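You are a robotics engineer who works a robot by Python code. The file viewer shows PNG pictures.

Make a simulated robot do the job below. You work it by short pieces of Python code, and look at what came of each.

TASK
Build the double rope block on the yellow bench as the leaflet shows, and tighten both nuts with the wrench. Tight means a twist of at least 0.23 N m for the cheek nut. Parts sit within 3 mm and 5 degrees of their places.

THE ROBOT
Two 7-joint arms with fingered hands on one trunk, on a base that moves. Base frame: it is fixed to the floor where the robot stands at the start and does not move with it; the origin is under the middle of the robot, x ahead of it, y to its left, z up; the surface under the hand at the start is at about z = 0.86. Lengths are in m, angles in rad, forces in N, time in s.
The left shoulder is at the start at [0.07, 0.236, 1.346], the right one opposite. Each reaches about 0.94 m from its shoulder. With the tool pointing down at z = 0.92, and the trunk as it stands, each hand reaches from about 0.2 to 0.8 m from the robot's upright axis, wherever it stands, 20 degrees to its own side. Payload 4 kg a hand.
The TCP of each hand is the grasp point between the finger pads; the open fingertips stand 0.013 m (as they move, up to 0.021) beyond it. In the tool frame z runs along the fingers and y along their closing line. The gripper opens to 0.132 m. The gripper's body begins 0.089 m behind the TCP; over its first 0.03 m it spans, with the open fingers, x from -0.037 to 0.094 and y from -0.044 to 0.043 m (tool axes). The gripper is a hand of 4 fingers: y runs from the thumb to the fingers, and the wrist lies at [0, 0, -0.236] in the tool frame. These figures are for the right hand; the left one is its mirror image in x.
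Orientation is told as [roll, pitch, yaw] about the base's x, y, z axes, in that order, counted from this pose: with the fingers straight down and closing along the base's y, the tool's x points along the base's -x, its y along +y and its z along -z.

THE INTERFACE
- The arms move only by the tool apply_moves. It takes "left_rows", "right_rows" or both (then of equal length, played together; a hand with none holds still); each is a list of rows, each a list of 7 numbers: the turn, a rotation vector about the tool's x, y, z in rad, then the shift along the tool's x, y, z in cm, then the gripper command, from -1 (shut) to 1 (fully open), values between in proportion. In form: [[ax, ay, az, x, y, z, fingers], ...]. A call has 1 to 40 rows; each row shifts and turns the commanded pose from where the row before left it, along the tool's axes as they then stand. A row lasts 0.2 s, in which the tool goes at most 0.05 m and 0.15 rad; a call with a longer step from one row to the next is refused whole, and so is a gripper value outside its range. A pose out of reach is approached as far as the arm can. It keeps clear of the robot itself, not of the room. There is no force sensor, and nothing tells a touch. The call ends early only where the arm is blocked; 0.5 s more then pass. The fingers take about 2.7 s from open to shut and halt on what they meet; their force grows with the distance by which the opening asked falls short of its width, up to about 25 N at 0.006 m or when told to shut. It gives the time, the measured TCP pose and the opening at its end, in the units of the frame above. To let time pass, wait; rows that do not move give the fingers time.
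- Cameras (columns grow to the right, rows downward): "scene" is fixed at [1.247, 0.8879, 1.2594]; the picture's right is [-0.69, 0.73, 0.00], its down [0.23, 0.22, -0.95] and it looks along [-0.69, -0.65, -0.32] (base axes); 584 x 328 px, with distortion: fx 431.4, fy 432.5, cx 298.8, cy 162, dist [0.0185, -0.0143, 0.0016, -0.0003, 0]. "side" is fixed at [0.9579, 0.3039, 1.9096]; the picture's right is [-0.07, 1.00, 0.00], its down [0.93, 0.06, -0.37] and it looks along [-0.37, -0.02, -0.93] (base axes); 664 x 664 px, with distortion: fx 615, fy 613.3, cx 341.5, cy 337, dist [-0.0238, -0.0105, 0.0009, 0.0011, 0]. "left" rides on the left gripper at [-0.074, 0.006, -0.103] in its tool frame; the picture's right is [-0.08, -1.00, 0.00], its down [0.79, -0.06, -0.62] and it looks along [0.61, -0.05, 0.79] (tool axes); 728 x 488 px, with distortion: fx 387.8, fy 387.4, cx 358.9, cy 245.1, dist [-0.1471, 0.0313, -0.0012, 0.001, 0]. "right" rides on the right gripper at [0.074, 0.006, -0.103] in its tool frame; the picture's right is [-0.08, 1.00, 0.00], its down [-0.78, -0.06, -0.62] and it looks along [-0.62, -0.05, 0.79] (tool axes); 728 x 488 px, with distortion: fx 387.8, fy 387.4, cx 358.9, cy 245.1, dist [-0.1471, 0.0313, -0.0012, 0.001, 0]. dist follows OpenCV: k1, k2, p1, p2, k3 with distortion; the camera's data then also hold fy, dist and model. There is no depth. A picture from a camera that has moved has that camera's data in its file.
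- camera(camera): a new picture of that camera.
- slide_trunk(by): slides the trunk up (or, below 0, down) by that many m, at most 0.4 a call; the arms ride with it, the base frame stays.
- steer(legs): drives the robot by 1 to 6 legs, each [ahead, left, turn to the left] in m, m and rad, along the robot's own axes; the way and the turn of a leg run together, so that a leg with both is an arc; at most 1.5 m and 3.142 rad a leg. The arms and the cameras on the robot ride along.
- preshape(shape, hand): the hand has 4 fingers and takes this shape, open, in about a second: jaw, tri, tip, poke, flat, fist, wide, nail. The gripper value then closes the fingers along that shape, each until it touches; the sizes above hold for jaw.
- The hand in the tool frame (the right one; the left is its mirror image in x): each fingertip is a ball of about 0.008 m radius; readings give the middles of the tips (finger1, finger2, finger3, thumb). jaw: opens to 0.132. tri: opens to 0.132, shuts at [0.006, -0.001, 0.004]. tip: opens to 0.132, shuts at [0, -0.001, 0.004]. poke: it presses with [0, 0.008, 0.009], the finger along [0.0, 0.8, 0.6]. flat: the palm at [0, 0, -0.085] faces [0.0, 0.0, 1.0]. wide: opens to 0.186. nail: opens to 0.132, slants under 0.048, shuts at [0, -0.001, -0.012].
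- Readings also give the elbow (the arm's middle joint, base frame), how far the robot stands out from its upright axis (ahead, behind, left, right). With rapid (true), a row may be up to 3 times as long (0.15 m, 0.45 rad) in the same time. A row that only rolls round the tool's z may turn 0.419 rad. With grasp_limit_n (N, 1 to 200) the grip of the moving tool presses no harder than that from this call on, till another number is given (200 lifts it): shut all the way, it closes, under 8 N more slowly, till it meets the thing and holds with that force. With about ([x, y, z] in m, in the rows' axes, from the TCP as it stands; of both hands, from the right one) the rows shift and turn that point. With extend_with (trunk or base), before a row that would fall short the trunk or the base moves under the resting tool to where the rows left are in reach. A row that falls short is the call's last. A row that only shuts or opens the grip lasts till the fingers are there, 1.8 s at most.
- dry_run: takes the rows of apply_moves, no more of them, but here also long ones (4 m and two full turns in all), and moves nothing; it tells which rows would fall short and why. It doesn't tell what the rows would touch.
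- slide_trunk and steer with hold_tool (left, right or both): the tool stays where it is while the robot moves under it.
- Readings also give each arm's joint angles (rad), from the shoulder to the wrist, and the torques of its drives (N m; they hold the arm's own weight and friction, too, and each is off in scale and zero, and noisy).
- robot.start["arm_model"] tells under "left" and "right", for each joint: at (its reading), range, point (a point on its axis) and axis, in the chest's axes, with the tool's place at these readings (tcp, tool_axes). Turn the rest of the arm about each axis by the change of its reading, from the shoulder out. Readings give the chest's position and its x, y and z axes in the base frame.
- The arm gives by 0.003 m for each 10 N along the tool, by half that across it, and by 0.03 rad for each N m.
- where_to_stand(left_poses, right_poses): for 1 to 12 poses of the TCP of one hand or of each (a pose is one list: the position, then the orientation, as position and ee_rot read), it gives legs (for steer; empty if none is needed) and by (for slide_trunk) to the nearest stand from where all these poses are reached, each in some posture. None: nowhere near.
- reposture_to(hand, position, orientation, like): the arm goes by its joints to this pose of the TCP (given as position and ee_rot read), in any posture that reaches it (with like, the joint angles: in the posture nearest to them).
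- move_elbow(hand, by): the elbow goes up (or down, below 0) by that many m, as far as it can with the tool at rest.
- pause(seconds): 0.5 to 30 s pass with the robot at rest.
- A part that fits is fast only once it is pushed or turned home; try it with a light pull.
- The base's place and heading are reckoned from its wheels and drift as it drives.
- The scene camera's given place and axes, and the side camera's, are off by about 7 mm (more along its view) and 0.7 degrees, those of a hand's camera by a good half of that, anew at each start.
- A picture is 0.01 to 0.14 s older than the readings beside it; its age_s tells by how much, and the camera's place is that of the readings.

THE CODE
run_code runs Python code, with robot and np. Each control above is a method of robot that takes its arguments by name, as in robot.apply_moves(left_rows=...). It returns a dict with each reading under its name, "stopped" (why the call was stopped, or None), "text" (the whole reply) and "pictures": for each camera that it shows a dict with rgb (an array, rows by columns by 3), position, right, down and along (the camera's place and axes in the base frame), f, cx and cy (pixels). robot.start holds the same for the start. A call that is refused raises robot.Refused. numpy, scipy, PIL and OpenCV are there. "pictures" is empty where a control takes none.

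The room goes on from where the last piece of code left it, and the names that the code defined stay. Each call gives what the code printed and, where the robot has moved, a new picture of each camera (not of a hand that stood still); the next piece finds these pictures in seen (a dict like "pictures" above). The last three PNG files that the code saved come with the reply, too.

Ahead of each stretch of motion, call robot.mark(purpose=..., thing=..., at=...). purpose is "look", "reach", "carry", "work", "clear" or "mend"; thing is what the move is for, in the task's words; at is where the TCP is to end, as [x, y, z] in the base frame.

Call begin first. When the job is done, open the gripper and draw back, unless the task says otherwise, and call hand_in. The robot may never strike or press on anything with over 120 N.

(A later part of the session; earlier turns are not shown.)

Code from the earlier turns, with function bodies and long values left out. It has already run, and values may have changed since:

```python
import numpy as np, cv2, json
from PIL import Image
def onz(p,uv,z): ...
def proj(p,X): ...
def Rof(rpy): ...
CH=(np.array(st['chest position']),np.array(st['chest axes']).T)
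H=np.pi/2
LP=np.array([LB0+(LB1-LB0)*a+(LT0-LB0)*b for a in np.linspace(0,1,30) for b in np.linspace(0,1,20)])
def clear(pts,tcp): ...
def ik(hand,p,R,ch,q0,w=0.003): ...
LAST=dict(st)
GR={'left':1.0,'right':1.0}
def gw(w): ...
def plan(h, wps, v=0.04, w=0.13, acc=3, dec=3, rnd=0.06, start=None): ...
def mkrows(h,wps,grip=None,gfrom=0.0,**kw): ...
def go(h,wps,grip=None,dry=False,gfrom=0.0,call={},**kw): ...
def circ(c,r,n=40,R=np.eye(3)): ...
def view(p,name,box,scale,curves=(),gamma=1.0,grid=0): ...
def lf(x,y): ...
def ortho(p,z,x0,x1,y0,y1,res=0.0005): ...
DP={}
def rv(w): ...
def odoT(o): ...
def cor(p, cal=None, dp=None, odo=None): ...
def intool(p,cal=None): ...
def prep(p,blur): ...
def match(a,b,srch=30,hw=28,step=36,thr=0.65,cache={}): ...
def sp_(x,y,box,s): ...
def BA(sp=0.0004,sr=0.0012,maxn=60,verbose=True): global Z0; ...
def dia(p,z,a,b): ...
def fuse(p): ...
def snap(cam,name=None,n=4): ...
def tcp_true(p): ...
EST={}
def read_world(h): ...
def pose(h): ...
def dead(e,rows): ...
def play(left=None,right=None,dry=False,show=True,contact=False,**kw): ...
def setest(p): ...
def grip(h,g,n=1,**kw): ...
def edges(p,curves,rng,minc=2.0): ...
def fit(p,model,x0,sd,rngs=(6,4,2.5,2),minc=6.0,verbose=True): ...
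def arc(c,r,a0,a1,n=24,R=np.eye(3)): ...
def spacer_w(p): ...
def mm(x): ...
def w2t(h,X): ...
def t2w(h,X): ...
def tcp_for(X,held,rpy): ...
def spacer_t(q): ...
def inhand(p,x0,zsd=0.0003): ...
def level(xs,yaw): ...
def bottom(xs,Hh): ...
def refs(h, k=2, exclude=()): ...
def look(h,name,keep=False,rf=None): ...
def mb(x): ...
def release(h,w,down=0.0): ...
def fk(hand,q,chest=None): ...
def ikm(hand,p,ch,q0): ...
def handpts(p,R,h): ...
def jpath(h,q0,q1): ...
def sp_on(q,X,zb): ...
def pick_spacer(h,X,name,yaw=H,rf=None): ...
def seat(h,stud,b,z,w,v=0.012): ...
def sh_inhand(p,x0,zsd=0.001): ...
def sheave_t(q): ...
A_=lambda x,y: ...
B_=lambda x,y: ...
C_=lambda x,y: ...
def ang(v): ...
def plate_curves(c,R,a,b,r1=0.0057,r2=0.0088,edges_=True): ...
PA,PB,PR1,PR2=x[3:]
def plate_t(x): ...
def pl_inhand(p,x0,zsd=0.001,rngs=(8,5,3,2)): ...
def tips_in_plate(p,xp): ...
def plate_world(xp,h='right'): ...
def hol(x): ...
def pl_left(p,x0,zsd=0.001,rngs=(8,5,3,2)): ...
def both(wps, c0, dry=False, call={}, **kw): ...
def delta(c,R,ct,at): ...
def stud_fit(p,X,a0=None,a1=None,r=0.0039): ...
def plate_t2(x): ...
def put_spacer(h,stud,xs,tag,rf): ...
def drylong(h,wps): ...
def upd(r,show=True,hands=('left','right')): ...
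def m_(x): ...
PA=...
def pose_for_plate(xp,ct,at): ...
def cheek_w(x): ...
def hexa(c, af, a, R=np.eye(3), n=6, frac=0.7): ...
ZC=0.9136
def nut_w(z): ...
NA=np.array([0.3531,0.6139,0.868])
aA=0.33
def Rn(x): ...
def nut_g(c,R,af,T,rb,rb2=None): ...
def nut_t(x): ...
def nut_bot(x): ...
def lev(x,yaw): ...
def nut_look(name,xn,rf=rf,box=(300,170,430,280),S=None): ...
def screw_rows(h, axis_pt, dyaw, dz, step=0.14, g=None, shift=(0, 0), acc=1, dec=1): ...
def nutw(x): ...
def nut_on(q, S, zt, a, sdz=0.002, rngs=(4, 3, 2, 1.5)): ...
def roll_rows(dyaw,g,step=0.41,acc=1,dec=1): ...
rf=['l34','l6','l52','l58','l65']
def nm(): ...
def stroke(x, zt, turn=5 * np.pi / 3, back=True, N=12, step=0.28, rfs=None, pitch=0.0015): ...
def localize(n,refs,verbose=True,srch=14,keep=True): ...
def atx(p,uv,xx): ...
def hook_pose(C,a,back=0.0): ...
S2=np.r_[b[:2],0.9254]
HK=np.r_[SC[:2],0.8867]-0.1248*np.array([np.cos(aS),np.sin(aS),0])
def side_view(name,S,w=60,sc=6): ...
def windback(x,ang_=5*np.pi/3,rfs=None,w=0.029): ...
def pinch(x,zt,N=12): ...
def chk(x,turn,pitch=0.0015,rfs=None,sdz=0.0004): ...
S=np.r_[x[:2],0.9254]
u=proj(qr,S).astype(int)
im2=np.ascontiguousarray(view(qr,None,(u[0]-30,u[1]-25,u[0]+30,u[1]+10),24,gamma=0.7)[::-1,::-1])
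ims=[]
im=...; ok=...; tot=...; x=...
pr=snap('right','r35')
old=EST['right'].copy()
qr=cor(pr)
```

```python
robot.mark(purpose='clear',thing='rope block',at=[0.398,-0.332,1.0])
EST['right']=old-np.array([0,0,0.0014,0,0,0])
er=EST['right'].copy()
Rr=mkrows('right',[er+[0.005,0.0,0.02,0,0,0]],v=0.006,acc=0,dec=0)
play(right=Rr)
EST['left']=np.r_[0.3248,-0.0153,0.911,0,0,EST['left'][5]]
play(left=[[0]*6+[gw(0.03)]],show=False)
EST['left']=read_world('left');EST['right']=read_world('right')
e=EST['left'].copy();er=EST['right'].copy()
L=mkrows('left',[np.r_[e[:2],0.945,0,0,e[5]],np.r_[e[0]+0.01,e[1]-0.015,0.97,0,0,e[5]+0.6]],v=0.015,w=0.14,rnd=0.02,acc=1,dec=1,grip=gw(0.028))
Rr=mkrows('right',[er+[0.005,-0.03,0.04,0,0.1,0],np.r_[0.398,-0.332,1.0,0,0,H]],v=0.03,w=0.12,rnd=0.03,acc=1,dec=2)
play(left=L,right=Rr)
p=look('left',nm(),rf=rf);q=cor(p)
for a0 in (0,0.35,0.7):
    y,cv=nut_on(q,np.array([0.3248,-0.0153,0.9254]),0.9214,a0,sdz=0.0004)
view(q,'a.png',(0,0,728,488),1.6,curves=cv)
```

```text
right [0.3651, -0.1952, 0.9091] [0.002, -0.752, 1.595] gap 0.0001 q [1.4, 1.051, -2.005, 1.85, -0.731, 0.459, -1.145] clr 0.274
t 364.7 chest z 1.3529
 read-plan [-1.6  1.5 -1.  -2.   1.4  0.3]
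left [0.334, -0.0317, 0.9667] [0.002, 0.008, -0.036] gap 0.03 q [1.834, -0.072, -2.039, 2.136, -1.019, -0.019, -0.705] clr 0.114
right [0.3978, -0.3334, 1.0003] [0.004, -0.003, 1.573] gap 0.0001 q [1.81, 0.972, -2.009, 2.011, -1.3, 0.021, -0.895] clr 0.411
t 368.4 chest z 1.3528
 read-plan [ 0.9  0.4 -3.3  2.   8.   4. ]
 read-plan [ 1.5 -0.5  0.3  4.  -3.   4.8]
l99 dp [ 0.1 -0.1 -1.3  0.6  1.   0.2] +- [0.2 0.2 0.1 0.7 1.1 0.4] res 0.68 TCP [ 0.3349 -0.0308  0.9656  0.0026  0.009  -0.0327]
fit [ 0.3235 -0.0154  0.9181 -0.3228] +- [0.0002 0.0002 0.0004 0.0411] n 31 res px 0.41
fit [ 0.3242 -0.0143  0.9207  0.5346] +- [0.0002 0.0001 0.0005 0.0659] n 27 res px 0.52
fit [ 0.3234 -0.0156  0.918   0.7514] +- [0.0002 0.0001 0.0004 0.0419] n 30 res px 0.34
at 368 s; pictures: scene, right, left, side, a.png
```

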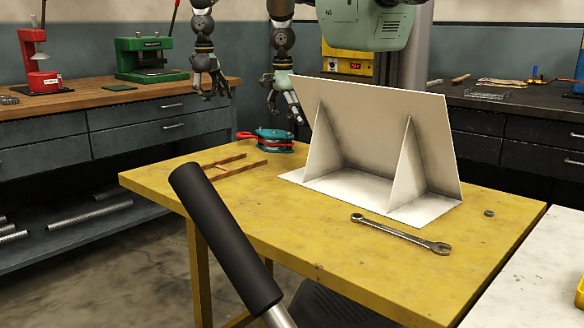

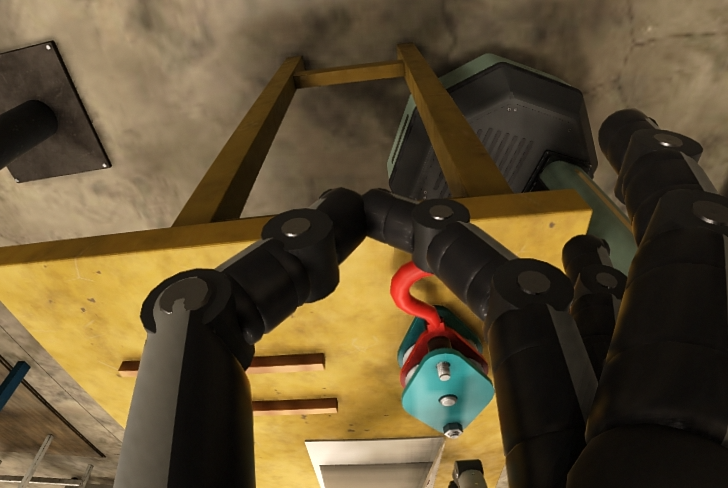

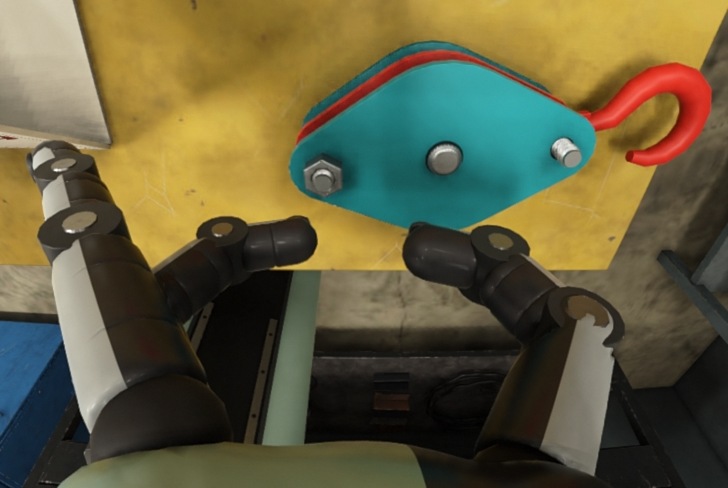

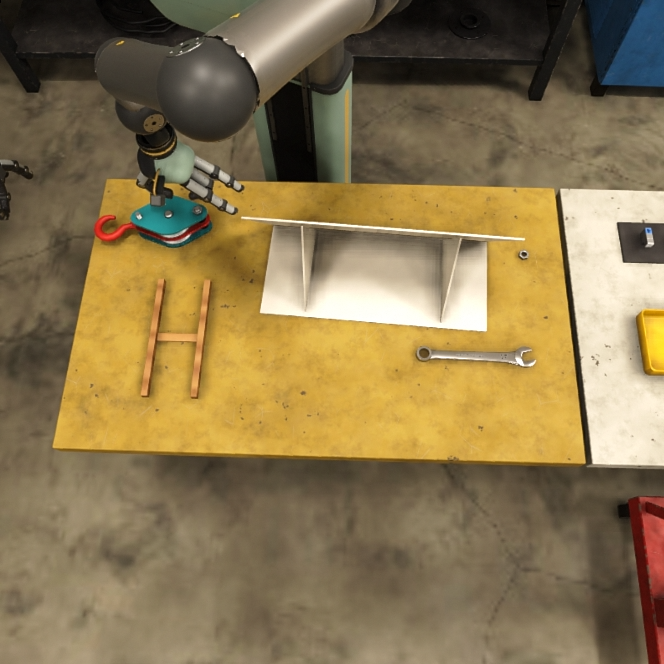

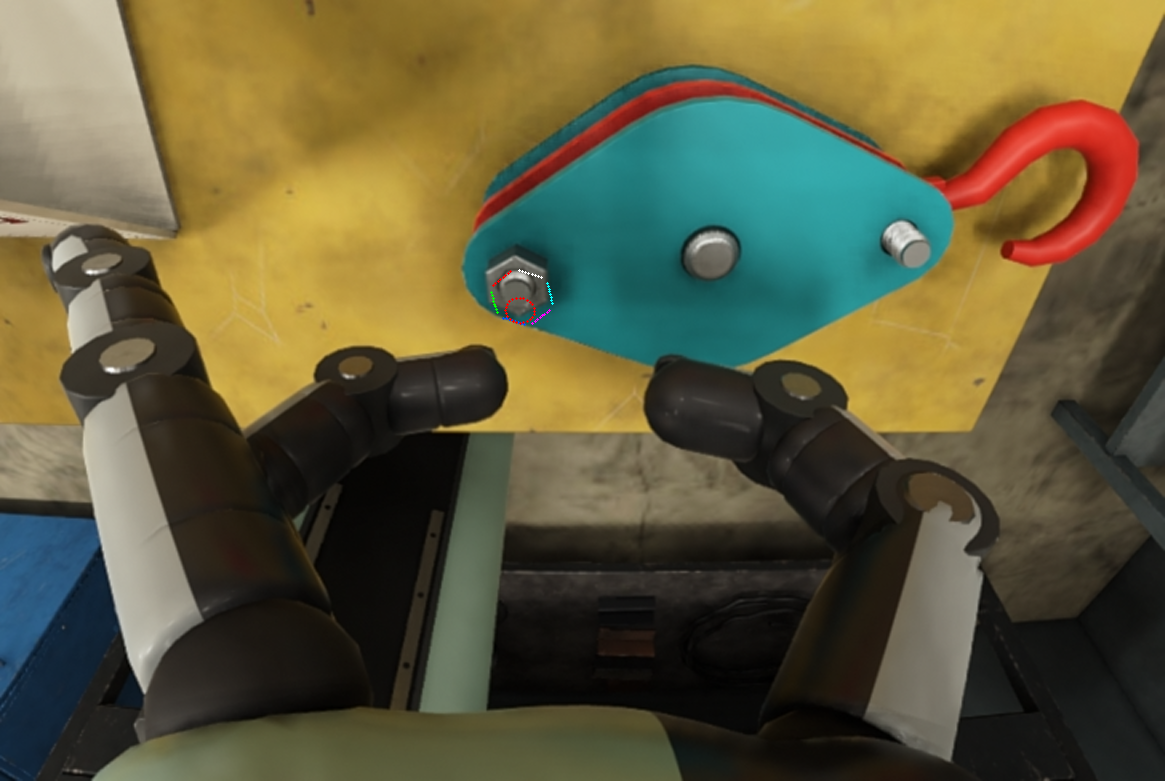

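```python
Sg=np.ravel(onz(q,np.array([[323.,182.]]),0.9254));Ag=np.ravel(onz(q,np.array([[572.,158.]]),0.9254));print(Sg,Ag)
for a0 in (0,0.35,0.7):
    y,cv=nut_on(q,Sg,0.9214,a0,sdz=0.0004)
b=stud_fit(p,Ag,r=0.004)
S1=np.r_[y[:2],0.9254];S2=np.r_[b[:2],0.9254];aS=np.arctan2(*(S1-S2)[1::-1]);print(S1,S2,aS,np.linalg.norm(S1-S2))
view(q,'a.png',(280,140,380,220),10,curves=cv,gamma=0.7)
yA=aA-H+np.pi
yA=aA+H;print(yA)
wA=[np.r_[0.45,-0.05,0.98,0,0,0.7],np.r_[0.665,-0.03,0.98,0,0,H],np.r_[0.66,0.45,0.945,0,0,H],np.r_[0.64,0.64,0.935,0,0,H+0.1],np.r_[0.40,0.64,0.925,0.02,0,yA],np.r_[NA[0],NA[1],0.895,0.025,0,yA]]
go('left',wA,v=0.045,rnd=0.08,dry=True)
drylong('left',wA+[np.r_[NA[0],NA[1],0.857,0.025,0,yA]])
w0,out=plan('left',wA+[np.r_[NA[0],NA[1],0.857,0.025,0,yA]],v=0.045,rnd=0.08)
qq=np.array(LAST['left_joint angles'])
for o in out:
    qq,err,pts,pp=ik('left',o[:3],Rof(o[3:]),CH,qq);hp=handpts(o[:3],Rof(o[3:]),'left')
    print(o[[0,1,2,5]].round(3),qq.round(2),round(err,4),'arm',round(clear(pts,pp),3),'hand',np.linalg.norm(hp[:,None]-LP,axis=2).min().round(3))
```

```text
[ 0.3295 -0.0149  0.9254] [ 0.348  -0.1249  0.9254]
fit [ 0.3296 -0.0146  0.9217 -0.1614] +- [0.0001 0.0001 0.0003 0.0366] n 36 res px 0.22
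fit [ 0.3296 -0.0145  0.9223  0.573 ] +- [0.0001 0.0001 0.0002 0.0202] n 66 res px 0.33
fit [ 0.3296 -0.0145  0.9223  0.5803] +- [0.0001 0.0001 0.0002 0.0196] n 65 res px 0.35
fit [ 0.3478 -0.1248  0.0044] +- [0.0001 0.0001 0.0001] n 27 res px 0.39
[ 0.3296 -0.0145  0.9254] [ 0.3478 -0.1248  0.9254] 1.7344891243352718 0.11186139030042291
1.9007963267948966
36 every row is in reach
left fingertips at the last pose, as now bent (base frame): [[0.255, 0.604, 0.905], [0.334, 0.607, 0.905], [0.265, 0.559, 0.91], [0.378, 0.622, 0.907]]
every row is in reach
left fingertips at the last pose, as now bent (base frame): [[0.255, 0.604, 0.867], [0.335, 0.607, 0.867], [0.265, 0.559, 0.872], [0.378, 0.621, 0.868]]
[ 0.34  -0.032  0.966 -0.001] [ 1.83 -0.05 -2.05  2.13 -1.01 -0.02 -0.7 ] 0.0 arm 0.113 hand 0.045
[ 0.35  -0.033  0.968  0.062] [ 1.83 -0.03 -2.05  2.11 -1.02 -0.01 -0.67] 0.0 arm 0.113 hand 0.045
[ 0.365 -0.036  0.969  0.157] [ 1.83 -0.   -2.05  2.08 -1.02  0.01 -0.62] 0.0 arm 0.114 hand 0.046
[ 0.385 -0.039  0.972  0.284] [ 1.83  0.03 -2.05  2.04 -1.03  0.03 -0.56] 0.0 arm 0.117 hand 0.048
[ 0.405 -0.042  0.974  0.411] [ 1.83  0.05 -2.05  2.   -1.04  0.05 -0.5 ] 0.0 arm 0.119 hand 0.053
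[ 0.427 -0.044  0.976  0.538] [ 1.82  0.08 -2.05  1.96 -1.05  0.07 -0.44] 0.0 arm 0.121 hand 0.059
[ 0.451 -0.046  0.978  0.664] [ 1.82  0.11 -2.05  1.9  -1.06  0.09 -0.38] 0.0 arm 0.122 hand 0.066
[ 0.477 -0.046  0.979  0.791] [ 1.81  0.13 -2.06  1.84 -1.07  0.12 -0.34] 0.0 arm 0.122 hand 0.076
[ 0.505 -0.045  0.98   0.918] [ 1.81  0.16 -2.06  1.77 -1.08  0.14 -0.3 ] 0.0 arm 0.124 hand 0.088
[ 0.535 -0.042  0.98   1.044] [ 1.8   0.17 -2.07  1.69 -1.09  0.17 -0.26] 0.0 arm 0.131 hand 0.103
[ 0.566 -0.039  0.98   1.171] [ 1.78  0.19 -2.08  1.6  -1.1   0.2  -0.23] 0.0 arm 0.142 hand 0.121
[ 0.598 -0.036  0.98   1.298] [ 1.77  0.19 -2.08  1.5  -1.11  0.23 -0.2 ] 0.0 arm 0.158 hand 0.141
[ 0.629 -0.025  0.979  1.425] [ 1.76  0.21 -2.09  1.41 -1.12  0.26 -0.17] 0.0 arm 0.171 hand 0.158
[0.656 0.006 0.977 1.537] [ 1.75  0.27 -2.11  1.38 -1.12  0.26 -0.15] 0.0 arm 0.175 hand 0.164
[0.664 0.048 0.974 1.571] [ 1.76  0.38 -2.12  1.45 -1.11  0.23 -0.16] 0.0 arm 0.163 hand 0.156
[0.664 0.092 0.971 1.571] [ 1.78  0.49 -2.15  1.55 -1.09  0.2  -0.19] 0.0 arm 0.152 hand 0.151
[0.663 0.136 0.968 1.571] [ 1.8   0.6  -2.18  1.62 -1.08  0.17 -0.23] 0.0 arm 0.149 hand 0.151
[0.663 0.18  0.965 1.571] [ 1.82  0.7  -2.22  1.67 -1.07  0.15 -0.29] 0.0 arm 0.148 hand 0.152
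[0.662 0.223 0.962 1.571] [ 1.85  0.8  -2.25  1.71 -1.07  0.13 -0.37] 0.0 arm 0.146 hand 0.152
[0.662 0.267 0.958 1.571] [ 1.87  0.9  -2.29  1.73 -1.06  0.11 -0.45] 0.0 arm 0.145 hand 0.153
[0.661 0.311 0.955 1.571] [ 1.9   1.   -2.33  1.72 -1.07  0.11 -0.55] 0.0 arm 0.144 hand 0.153
[0.661 0.355 0.952 1.571] [ 1.93  1.08 -2.37  1.71 -1.07  0.1  -0.66] 0.0 arm 0.142 hand 0.154
[0.66  0.398 0.949 1.572] [ 1.95  1.17 -2.4   1.67 -1.08  0.1  -0.77] 0.0 arm 0.14 hand 0.154
[0.659 0.442 0.946 1.579] [ 1.98  1.24 -2.43  1.62 -1.09  0.11 -0.88] 0.0 arm 0.136 hand 0.153
[0.656 0.486 0.943 1.593] [ 2.01  1.31 -2.46  1.56 -1.11  0.12 -0.99] 0.0 arm 0.132 hand 0.15
[0.652 0.529 0.941 1.613] [ 2.03  1.37 -2.48  1.48 -1.12  0.13 -1.1 ] 0.0 arm 0.127 hand 0.148
[0.646 0.573 0.939 1.636] [ 2.04  1.42 -2.49  1.39 -1.13  0.15 -1.2 ] 0.0 arm 0.124 hand 0.147
[0.629 0.613 0.936 1.67 ] [ 2.07  1.49 -2.49  1.33 -1.17  0.14 -1.29] 0.0 arm 0.119 hand 0.137
[0.593 0.636 0.933 1.714] [ 2.1   1.64 -2.41  1.37 -1.27  0.03 -1.35] 0.0 arm 0.101 hand 0.115
[0.549 0.64  0.931 1.758] [ 2.08  1.81 -2.28  1.48 -1.36 -0.09 -1.34] 0.0 arm 0.074 hand 0.084
[0.506 0.64  0.929 1.8  ] [ 2.04  1.95 -2.18  1.6  -1.43 -0.17 -1.31] 0.0 arm 0.055 hand 0.054
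[0.462 0.64  0.927 1.841] [ 1.97  2.07 -2.09  1.71 -1.45 -0.2  -1.29] 0.0 arm 0.051 hand 0.037
[0.418 0.637 0.923 1.879] [ 1.91  2.19 -2.05  1.81 -1.45 -0.23 -1.27] 0.0 arm 0.05 hand 0.047
[0.378 0.627 0.911 1.901] [ 1.88  2.3  -2.05  1.9  -1.42 -0.26 -1.27] 0.0 arm 0.039 hand 0.066
[0.356 0.616 0.889 1.901] [ 1.88  2.36 -2.12  1.94 -1.37 -0.31 -1.3 ] 0.0 arm 0.026 hand 0.068
[0.353 0.614 0.868 1.901] [ 1.91  2.36 -2.19  1.91 -1.32 -0.34 -1.33] 0.0 arm 0.025 hand 0.067
[0.353 0.614 0.857 1.901] [ 1.92  2.36 -2.23  1.88 -1.29 -0.35 -1.35] 0.0 arm 0.025 hand 0.067
at 368 s; pictures: scene, side, a.png
```

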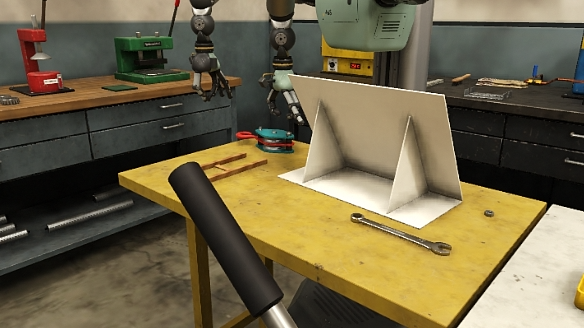

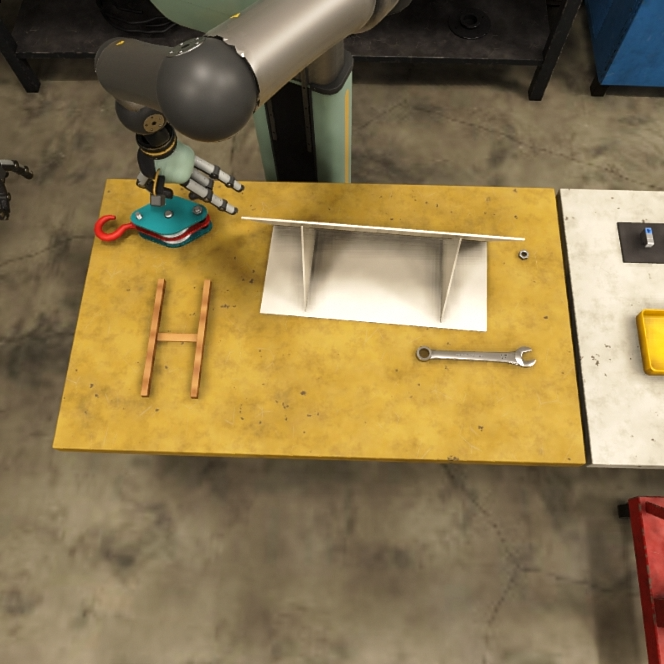

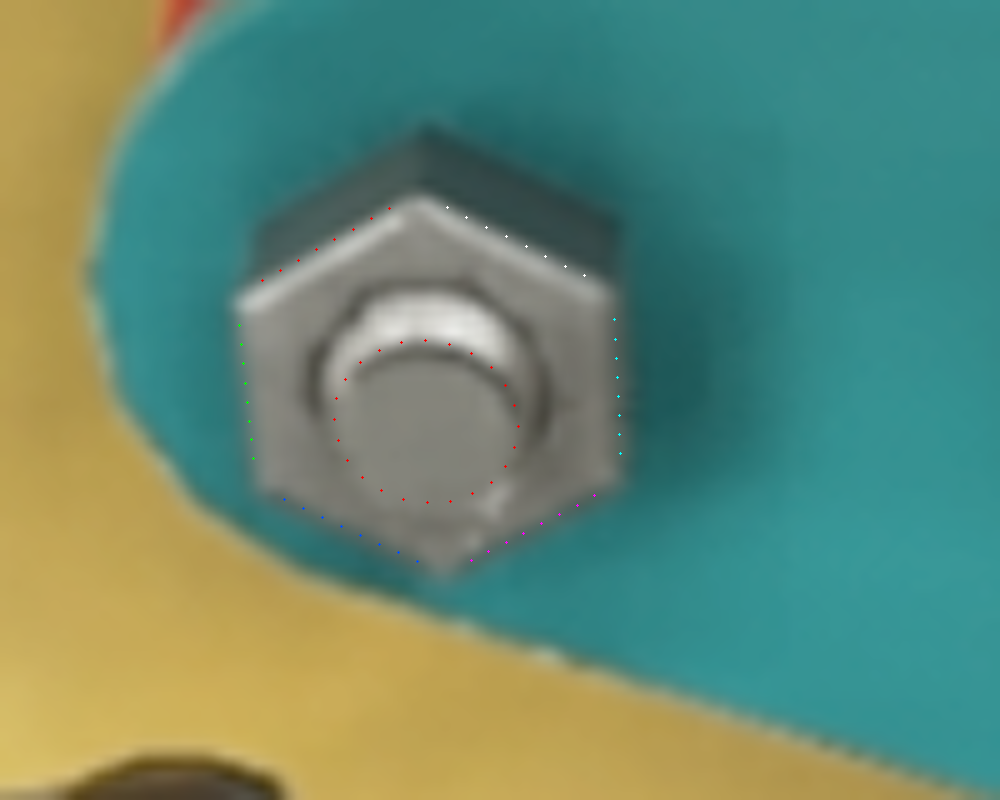

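```python
N1=np.array([0.3296,-0.0145,0.9215,0.577]);REL1=(0.577-aS)%(np.pi/3)
robot.mark(purpose='reach',thing='second cheek nut',at=[0.353,0.614,0.857])
wA=[np.r_[0.45,-0.05,0.98,0,0,0.7],np.r_[0.665,-0.03,0.98,0,0,H],np.r_[0.66,0.45,0.94,0,0,H],np.r_[0.64,0.64,0.922,0,0,H+0.1],np.r_[0.40,0.642,0.912,0.02,0,yA],np.r_[NA[0],NA[1]+0.002,0.895,0.025,0,yA]]
r=go('left',wA,v=0.045,rnd=0.08,dry=True)
if 'every row is in reach' in r['text']:
    go('left',wA,v=0.045,rnd=0.08)
    rfA=['l0','l1','l32','l31']
    p=look('left',nm(),rf=rfA);q=cor(p)
    xa=fit(q,nut_w(0.868),[NA[0],NA[1],aA,0.017],[.002,.002,.2,.001],rngs=(5,3,2));print(LAST['left_fingertips'])
    view(q,'a.png',(260,120,460,290),5,curves=nut_w(0.868)(xa))
```

```text
36 every row is in reach
left fingertips at the last pose, as now bent (base frame): [[0.254, 0.606, 0.904], [0.334, 0.608, 0.905], [0.265, 0.561, 0.909], [0.377, 0.623, 0.906]]
left [0.3539, 0.6161, 0.896] [0.016, 0.006, 1.897] gap 0.03 q [1.578, 2.276, -2.058, 2.011, -1.143, -0.194, -1.218] clr 0.027
t 376.6 chest z 1.3477
 read-plan [-0.   1.   1.  -9.   6.  -1.2]
l100 dp [-0.2  0.3 -0.5  0.2 -0.4 -0.4] +- [0.1 0.1 0.1 0.5 0.3 0.2] res 0.53 TCP [0.3534 0.6177 0.8955 0.0161 0.0046 1.899 ]
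fit [0.3531 0.6139 0.3266 0.0165] +- [0.0001 0.0001 0.0219 0.0001] n 40 res px 0.34
[[-0.0234, 0.098, -0.0081], [0.0005, 0.0218, -0.0102], [0.0228, 0.1032, -0.0136], [0.0001, -0.0241, -0.0132]]
at 377 s; pictures: scene, left, side, a.png
```

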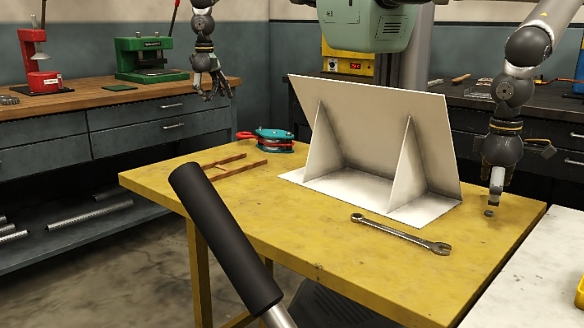

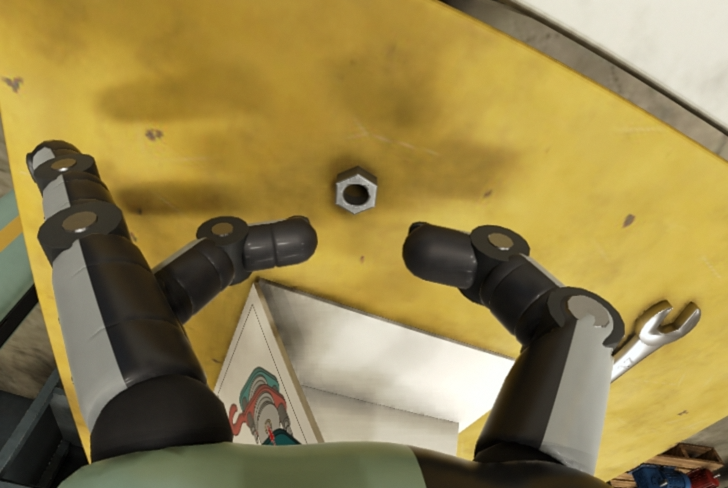

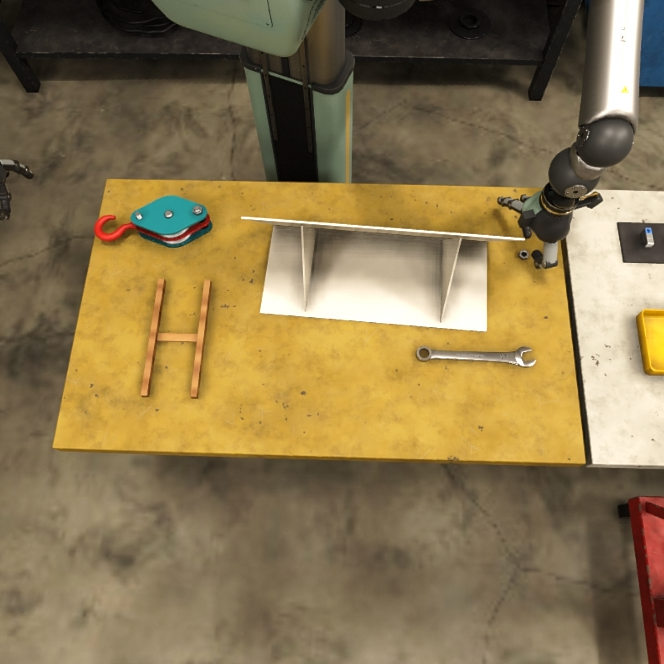

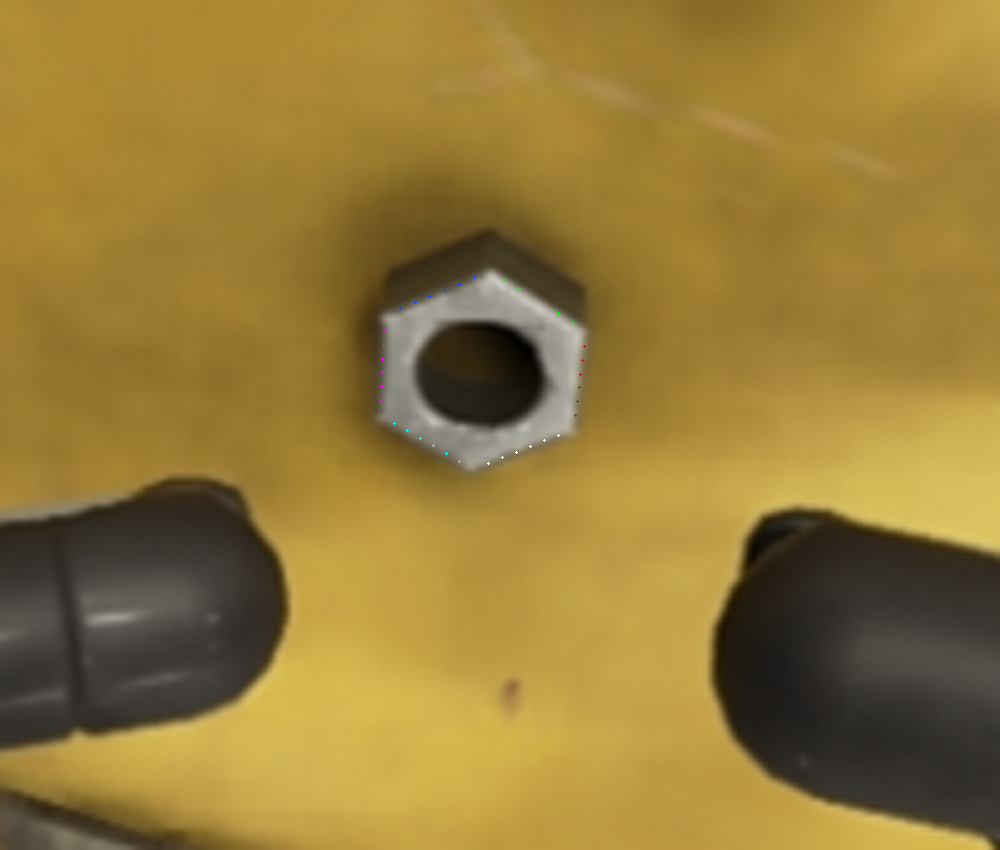

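```python
PN=np.array([0.0,-0.0008,-0.010])
rp=np.array([0.025,0,0.327+H]);tg=tcp_for(np.r_[NA[:2],0.868],PN,rp);print(tg)
go('left',[tg+[0,0,0.02,0,0,0],tg],v=0.012,acc=1,dec=4)
p=look('left',nm(),rf=rfA+['l100']);q=cor(p)
xa=fit(q,nut_w(0.868),[NA[0],NA[1],aA,0.017],[.002,.002,.2,.001],rngs=(4,3,2));print(w2t('left',np.r_[xa[:2],0.868]),LAST['left_fingertips'])
view(q,'a.png',(260,170,460,310),5,curves=nut_w(0.868)(xa),gamma=0.7)
```

```text
[0.3521 0.6136 0.858  0.025  0.     1.8978]
left [0.3524, 0.6124, 0.8583] [0.024, -0.002, 1.895] gap 0.0301 q [1.602, 2.224, -2.182, 1.963, -1.051, -0.227, -1.225] clr 0.023
t 378.2 chest z 1.3434
 read-plan [-0.5 -0.4  0.3 -1.  -2.  -0.2]
l101 dp [ 0.6  0.8 -0.8  0.3  2.4  0.5] +- [0.  0.  0.1 0.2 0.1 0.1] res 0.45 TCP [ 0.352   0.6139  0.8575  0.0259 -0.0037  1.8988]
fit [0.3531 0.6138 0.3298 0.0167] +- [0.0001 0.0001 0.0209 0.0001] n 40 res px 0.35
[ 0.0004 -0.0007 -0.0106] [[-0.0234, 0.098, -0.0081], [0.0005, 0.0218, -0.0102], [0.0228, 0.1032, -0.0136], [-0.0005, -0.023, -0.012]]
at 378 s; pictures: scene, left, side, a.png
```

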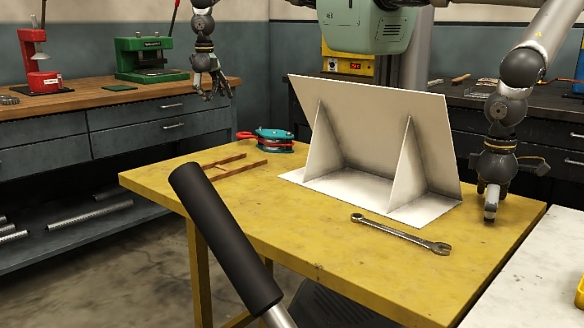

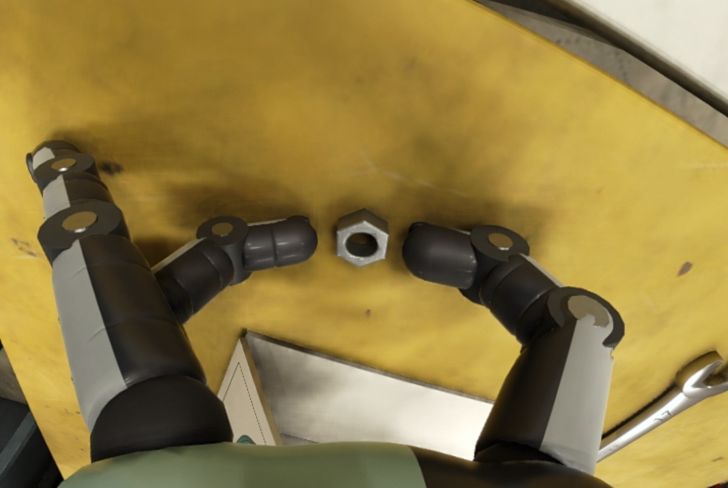

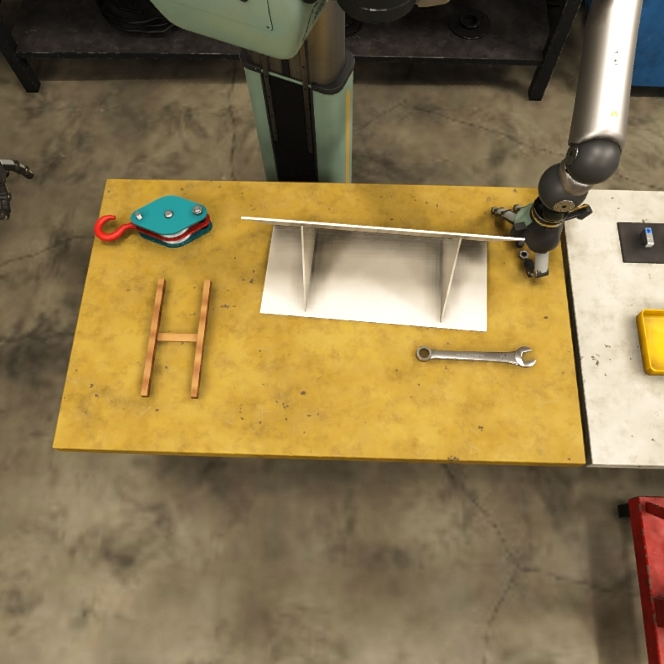

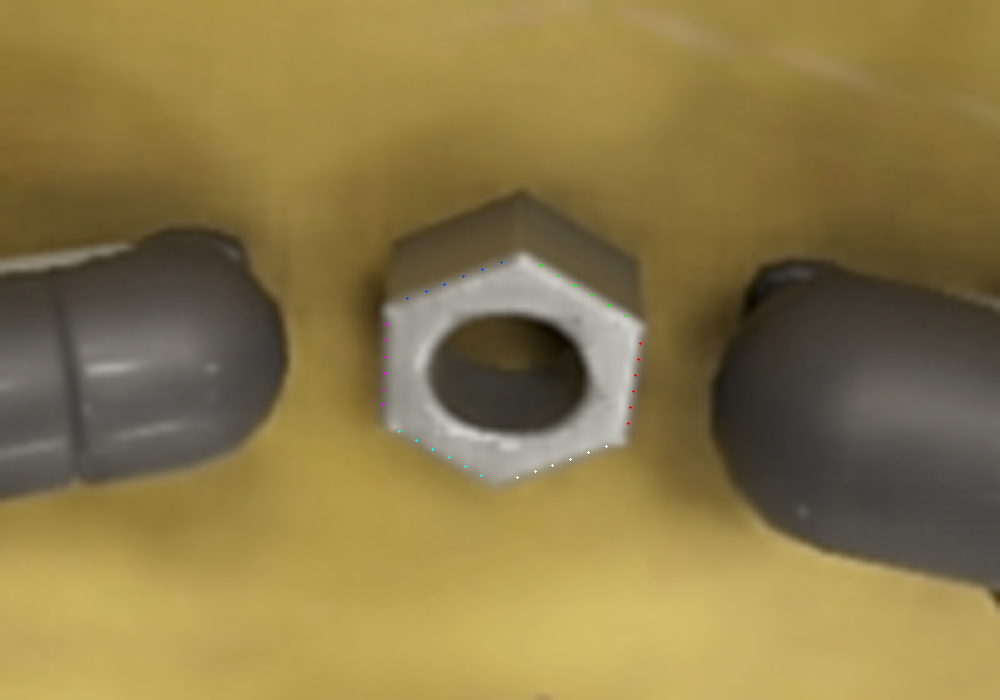

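```python
play(left=[[0,0,0,0.02,0,0.09,GR['left']],[0]*6+[-1.0]],show=False,grasp_limit_n=5)
robot.mark(purpose='carry',thing='second cheek nut',at=[0.348,-0.125,0.92])
play(left=[[0,0,0,0,0,-0.2,-1],[0,0,0,0,0,-0.4,-1],[0,0,0,0,0,-0.6,-1]])
print(LAST['left_fingertips'])
p=look('left',nm(),rf=rfA+['l100']);pi_=intool(p)
xn=fit(pi_,nut_t,[0.0003,-0.002,-0.0105,-0.06,0,0],[.002,.002,.0002,.1,.1,.1],rngs=(4,3,2,1.5),minc=3)
view(pi_,'a.png',(290,190,440,290),7,gamma=0.7,curves=nut_t(xn))
```

```text
left [0.3532, 0.6112, 0.8669] [0.023, -0.005, 1.898] gap 0.0118 q [1.595, 2.236, -2.147, 1.983, -1.082, -0.222, -1.213] clr 0.022
t 380.3 chest z 1.3439
 read-plan [-0.3 -1.4 -1.3 -2.1 -1.6  1.5]
[[-0.0234, 0.0893, -0.0018], [-0.0004, 0.012, -0.0111], [0.0232, 0.0885, -0.0008], [0.001, -0.0192, -0.0115]]
l102 dp [ 0.3  1.5  0.  -1.4  1.6 -0.5] +- [0.1 0.  0.1 0.2 0.1 0.1] res 0.47 TCP [ 0.3525  0.6133  0.8674  0.0264 -0.0044  1.8996]
fit [ 0.0002 -0.0029 -0.0105 -0.0878 -0.0025  0.017 ] +- [0.0002 0.0001 0.0002 0.0133 0.0068 0.0221] n 71 res px 0.26
at 380 s; pictures: scene, left, side, a.png
```

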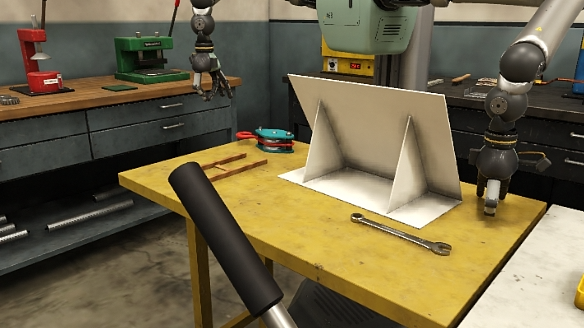

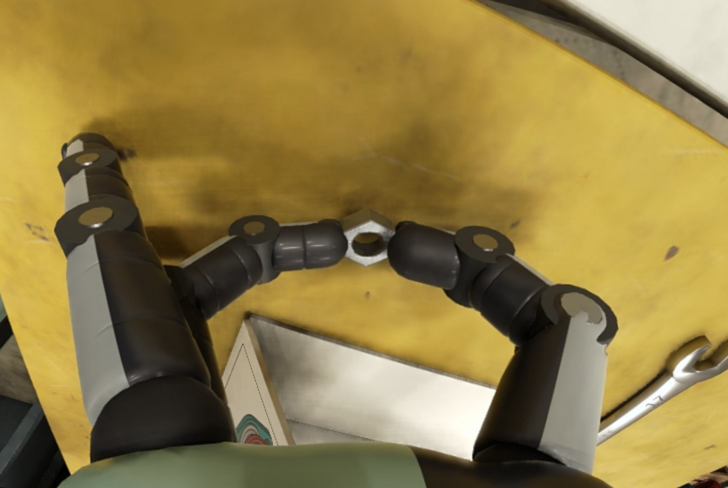

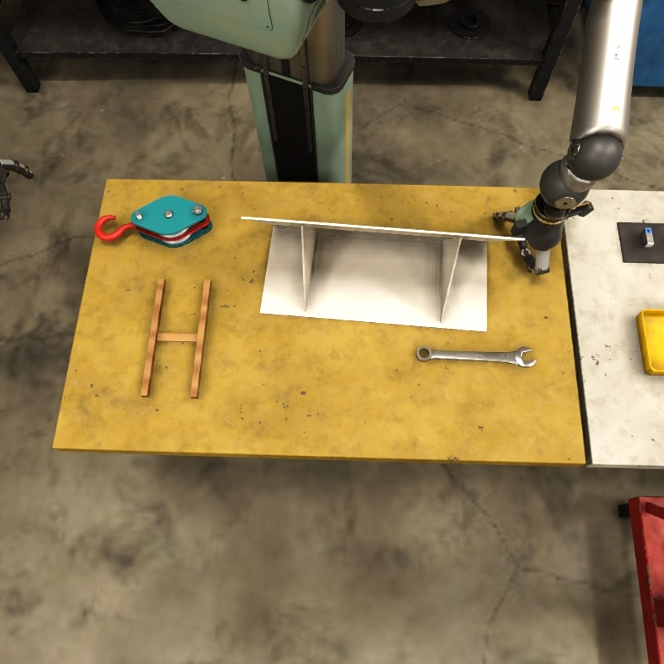

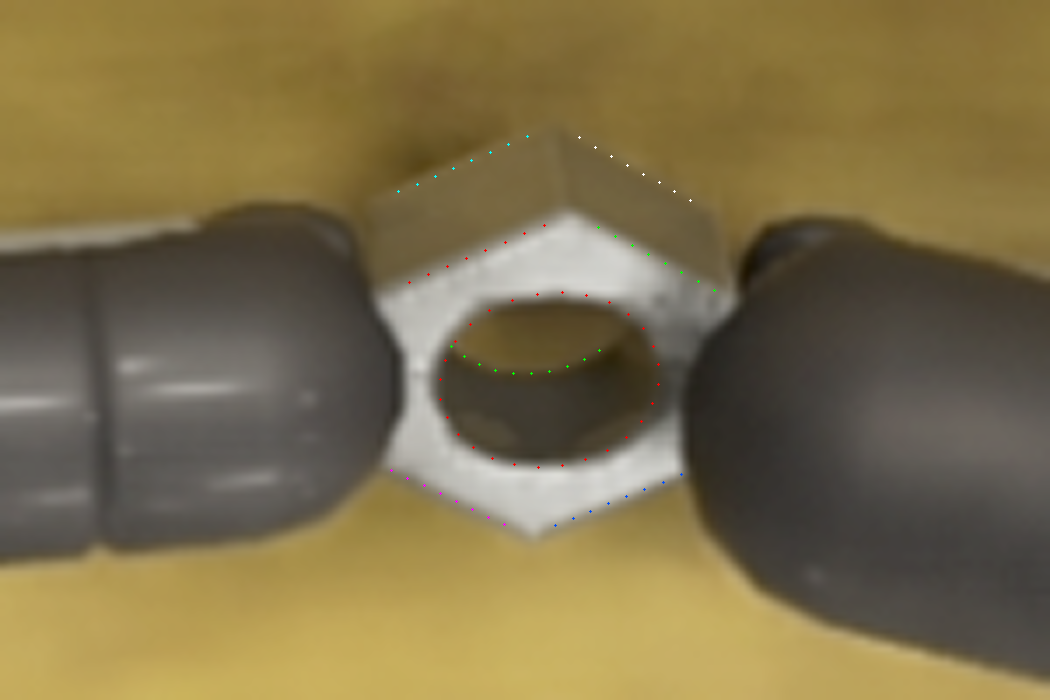

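```python
xn=np.array([0.0002,-0.0029,-0.0105,-0.09,0.0,0.017])
rp=lev(xn,3.6);tg=tcp_for(S2+[0,0,0.022],nut_bot(xn),rp);print(tg)
wB=[np.r_[NA[0],NA[1]+0.004,0.895,0.02,0,yA],np.r_[0.40,0.642,0.912,0.02,0,yA],np.r_[0.64,0.64,0.922,0,0,H+0.15],np.r_[0.665,0.45,0.94,0,0,H+0.2],np.r_[0.67,-0.05,0.98,-0.04,0,2.4],np.r_[0.43,-0.11,0.975,rp[0],rp[1],3.35],tg+[0,0,0.012,0,0,0],tg]
rows=mkrows('left',wB,v=0.042,rnd=0.08);print(len(rows))
drylong('left',wB+[tcp_for(S2,nut_bot(xn),lev(xn,y)) for y in(3.6,2.8,2.0,1.05)])
w0,out=plan('left',wB,v=0.042,rnd=0.08)
qq=np.array(LAST['left_joint angles']);mins=[]
for o in out:
    qq,err,pts,pp=ik('left',o[:3],Rof(o[3:]),CH,qq);hp=handpts(o[:3],Rof(o[3:]),'left')
    mins.append((clear(pts,pp),np.linalg.norm(hp[:,None]-LP,axis=2).min(),err))
print(np.array(mins).min(0),np.array(mins).max(0),qq.round(2))
for y in(1.0,3.0,4.5,4.9,5.2):
    drylong('right',[np.r_[S2[:2],0.96,0,0,H],np.r_[S2[:2],0.96,0,0,(H+y)/2],np.r_[S2[:2],0.96,0,0,y]]) if False else None
qq=np.array(LAST['right_joint angles'])
for y in(H,1.0,2.0,3.0,4.0,4.5,5.0,5.2):
    qq,err,pts,pp=ik('right',np.r_[S2[:2],0.915],Rof([0,0,y]),CH,qq);print(y,qq.round(2),round(err,4))
```

```text
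[ 0.3485 -0.1267  0.9442 -0.09   -0.      3.6   ]
36
every row is in reach
left fingertips at the last pose, as now bent (base frame): [[0.279, -0.061, 0.918], [0.334, -0.119, 0.934], [0.257, -0.101, 0.917], [0.361, -0.135, 0.938]]
[0.0257 0.0395 0.    ] [0.155  0.1926 0.    ] [ 1.49 -0.2  -1.78  1.59 -1.43 -0.    2.58]
1.5707963267948966 [ 1.54  0.51 -1.98  2.21 -1.24 -0.27 -0.24] 0.0001
1.0 [ 1.51  0.52 -1.94  2.21 -1.27 -0.28  0.32] 0.0
2.0 [ 1.57  0.5  -2.01  2.21 -1.22 -0.26 -0.67] 0.0001
3.0 [ 1.62  0.48 -2.07  2.22 -1.15 -0.24 -1.65] 0.0001
4.0 [ 1.68  0.44 -2.14  2.22 -1.08 -0.23 -2.64] 0.0001
4.5 [ 2.    0.11 -2.55  2.25 -0.6  -0.14 -2.98] 0.0064
5.0 [ 2.14 -0.31 -2.55  2.35 -0.51 -0.22 -2.98] 0.074
5.2 [ 2.11 -0.38 -2.52  2.42 -0.6  -0.37 -2.98] 0.1005
at 380 s; pictures: scene, side
```

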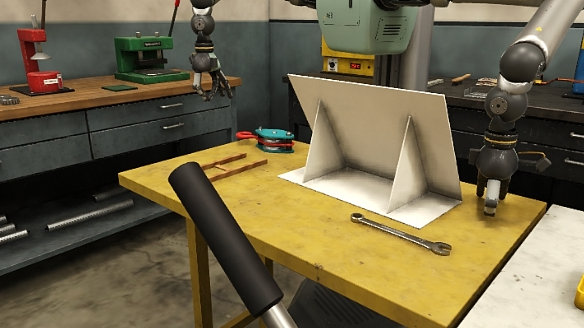

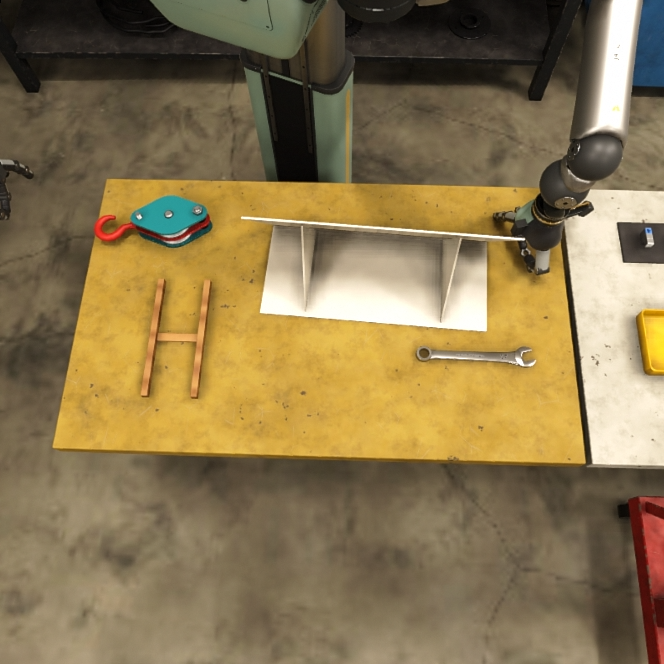

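```python
print(PA,PB)
tt=np.linspace(0.012,0.066,60);edge=np.c_[np.r_[0.0561-tt[::-1],np.linspace(0.046,0.066,8),0.0561+tt],np.r_[(PA-PB*tt)[::-1],[min(PA-PB*0.012,0.039)]*8,PA-PB*tt]]
for yy in(0.079,0.087,0.094):
    print(yy,[(d,round(np.linalg.norm(edge-(np.array([np.cos(np.radians(d)),np.sin(np.radians(d))])*yy+0.023*np.array([np.sin(np.radians(d)),-np.cos(np.radians(d))])),axis=1).min()-0.0078,4)) for d in(38,41,44,47,50)])
r=play(left=rows,dry=True)
if 'every row is in reach' in r['text']:
    play(left=rows)
    rf=['l34','l6','l52','l58','l65','l74']
    p=look('left',nm(),rf=rf);q=cor(p);pi_=intool(p)
    x_=fit(pi_,nut_t,xn,[.002,.002,.0002,.1,.1,.1],rngs=(4,3,2,1.5),minc=3)
    a=stud_fit(p,S2,r=0.004)
    print(t2w('left',nut_bot(x_)),S2,(Rof(EST['left'][3:])@Rn(x_))[:,2],LAST['left_fingertips'],LAST["left joints allow a turn about the tool's z of"])
    view(q,'a.png',(270,130,450,290),6,gamma=0.7,curves=[circ(np.r_[a[:2],0.9254],a[2]),circ(np.r_[S2[:2],ZC],0.0057)])
```

```text
0.04813884915132952 0.5187535266019181
0.079 [(38, np.float64(-0.0015)), (41, np.float64(-0.0042)), (44, np.float64(-0.0067)), (47, np.float64(-0.0064)), (50, np.float64(-0.004))]
0.087 [(38, np.float64(-0.0067)), (41, np.float64(-0.0039)), (44, np.float64(-0.0012)), (47, np.float64(0.0013)), (50, np.float64(0.0035))]
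0.094 [(38, np.float64(-0.0004)), (41, np.float64(0.0026)), (44, np.float64(0.0054)), (47, np.float64(0.008)), (50, np.float64(0.0104))]
36 every row is in reach
left fingertips at the last pose, as now bent (base frame): [[0.366, -0.219, 0.94], [0.353, -0.14, 0.956], [0.407, -0.198, 0.939], [0.34, -0.113, 0.96]]
left [0.3459, -0.1272, 0.9474] [-0.091, -0.003, -2.689] gap 0.0117 q [1.674, -0.241, -1.916, 1.667, -1.227, 0.141, 2.688] clr 0.176
t 388.6 chest z 1.3413
 read-plan [-1.4  0.2  3.2 -1.  -3.  -3.2]
l103 dp [-0.1 -0.5 -1.3 -0.4  0.1  1. ] +- [0.1 0.1 0.  0.2 0.1 0.2] res 0.53 TCP [ 0.3471 -0.1271  0.946  -0.0893 -0.0033 -2.6847]
fit [ 0.0001 -0.0028 -0.0105 -0.0247 -0.0433 -0.0046] +- [0.0001 0.0001 0.0002 0.0153 0.008  0.0175] n 69 res px 0.28
fit [ 0.3479 -0.1249  0.004 ] +- [0.0001 0.0001 0.    ] n 32 res px 0.1
[ 0.3459 -0.125   0.9491] [ 0.3478 -0.1248  0.9254] [-0.0703  0.0373 -0.9968] [[-0.0232, 0.0848, 0.0015], [-0.0004, 0.012, -0.0111], [0.0232, 0.0818, 0.0022], [-0.0002, -0.0181, -0.0126]] [2.269, -0.349]
at 389 s; pictures: scene, left, side, a.png
```

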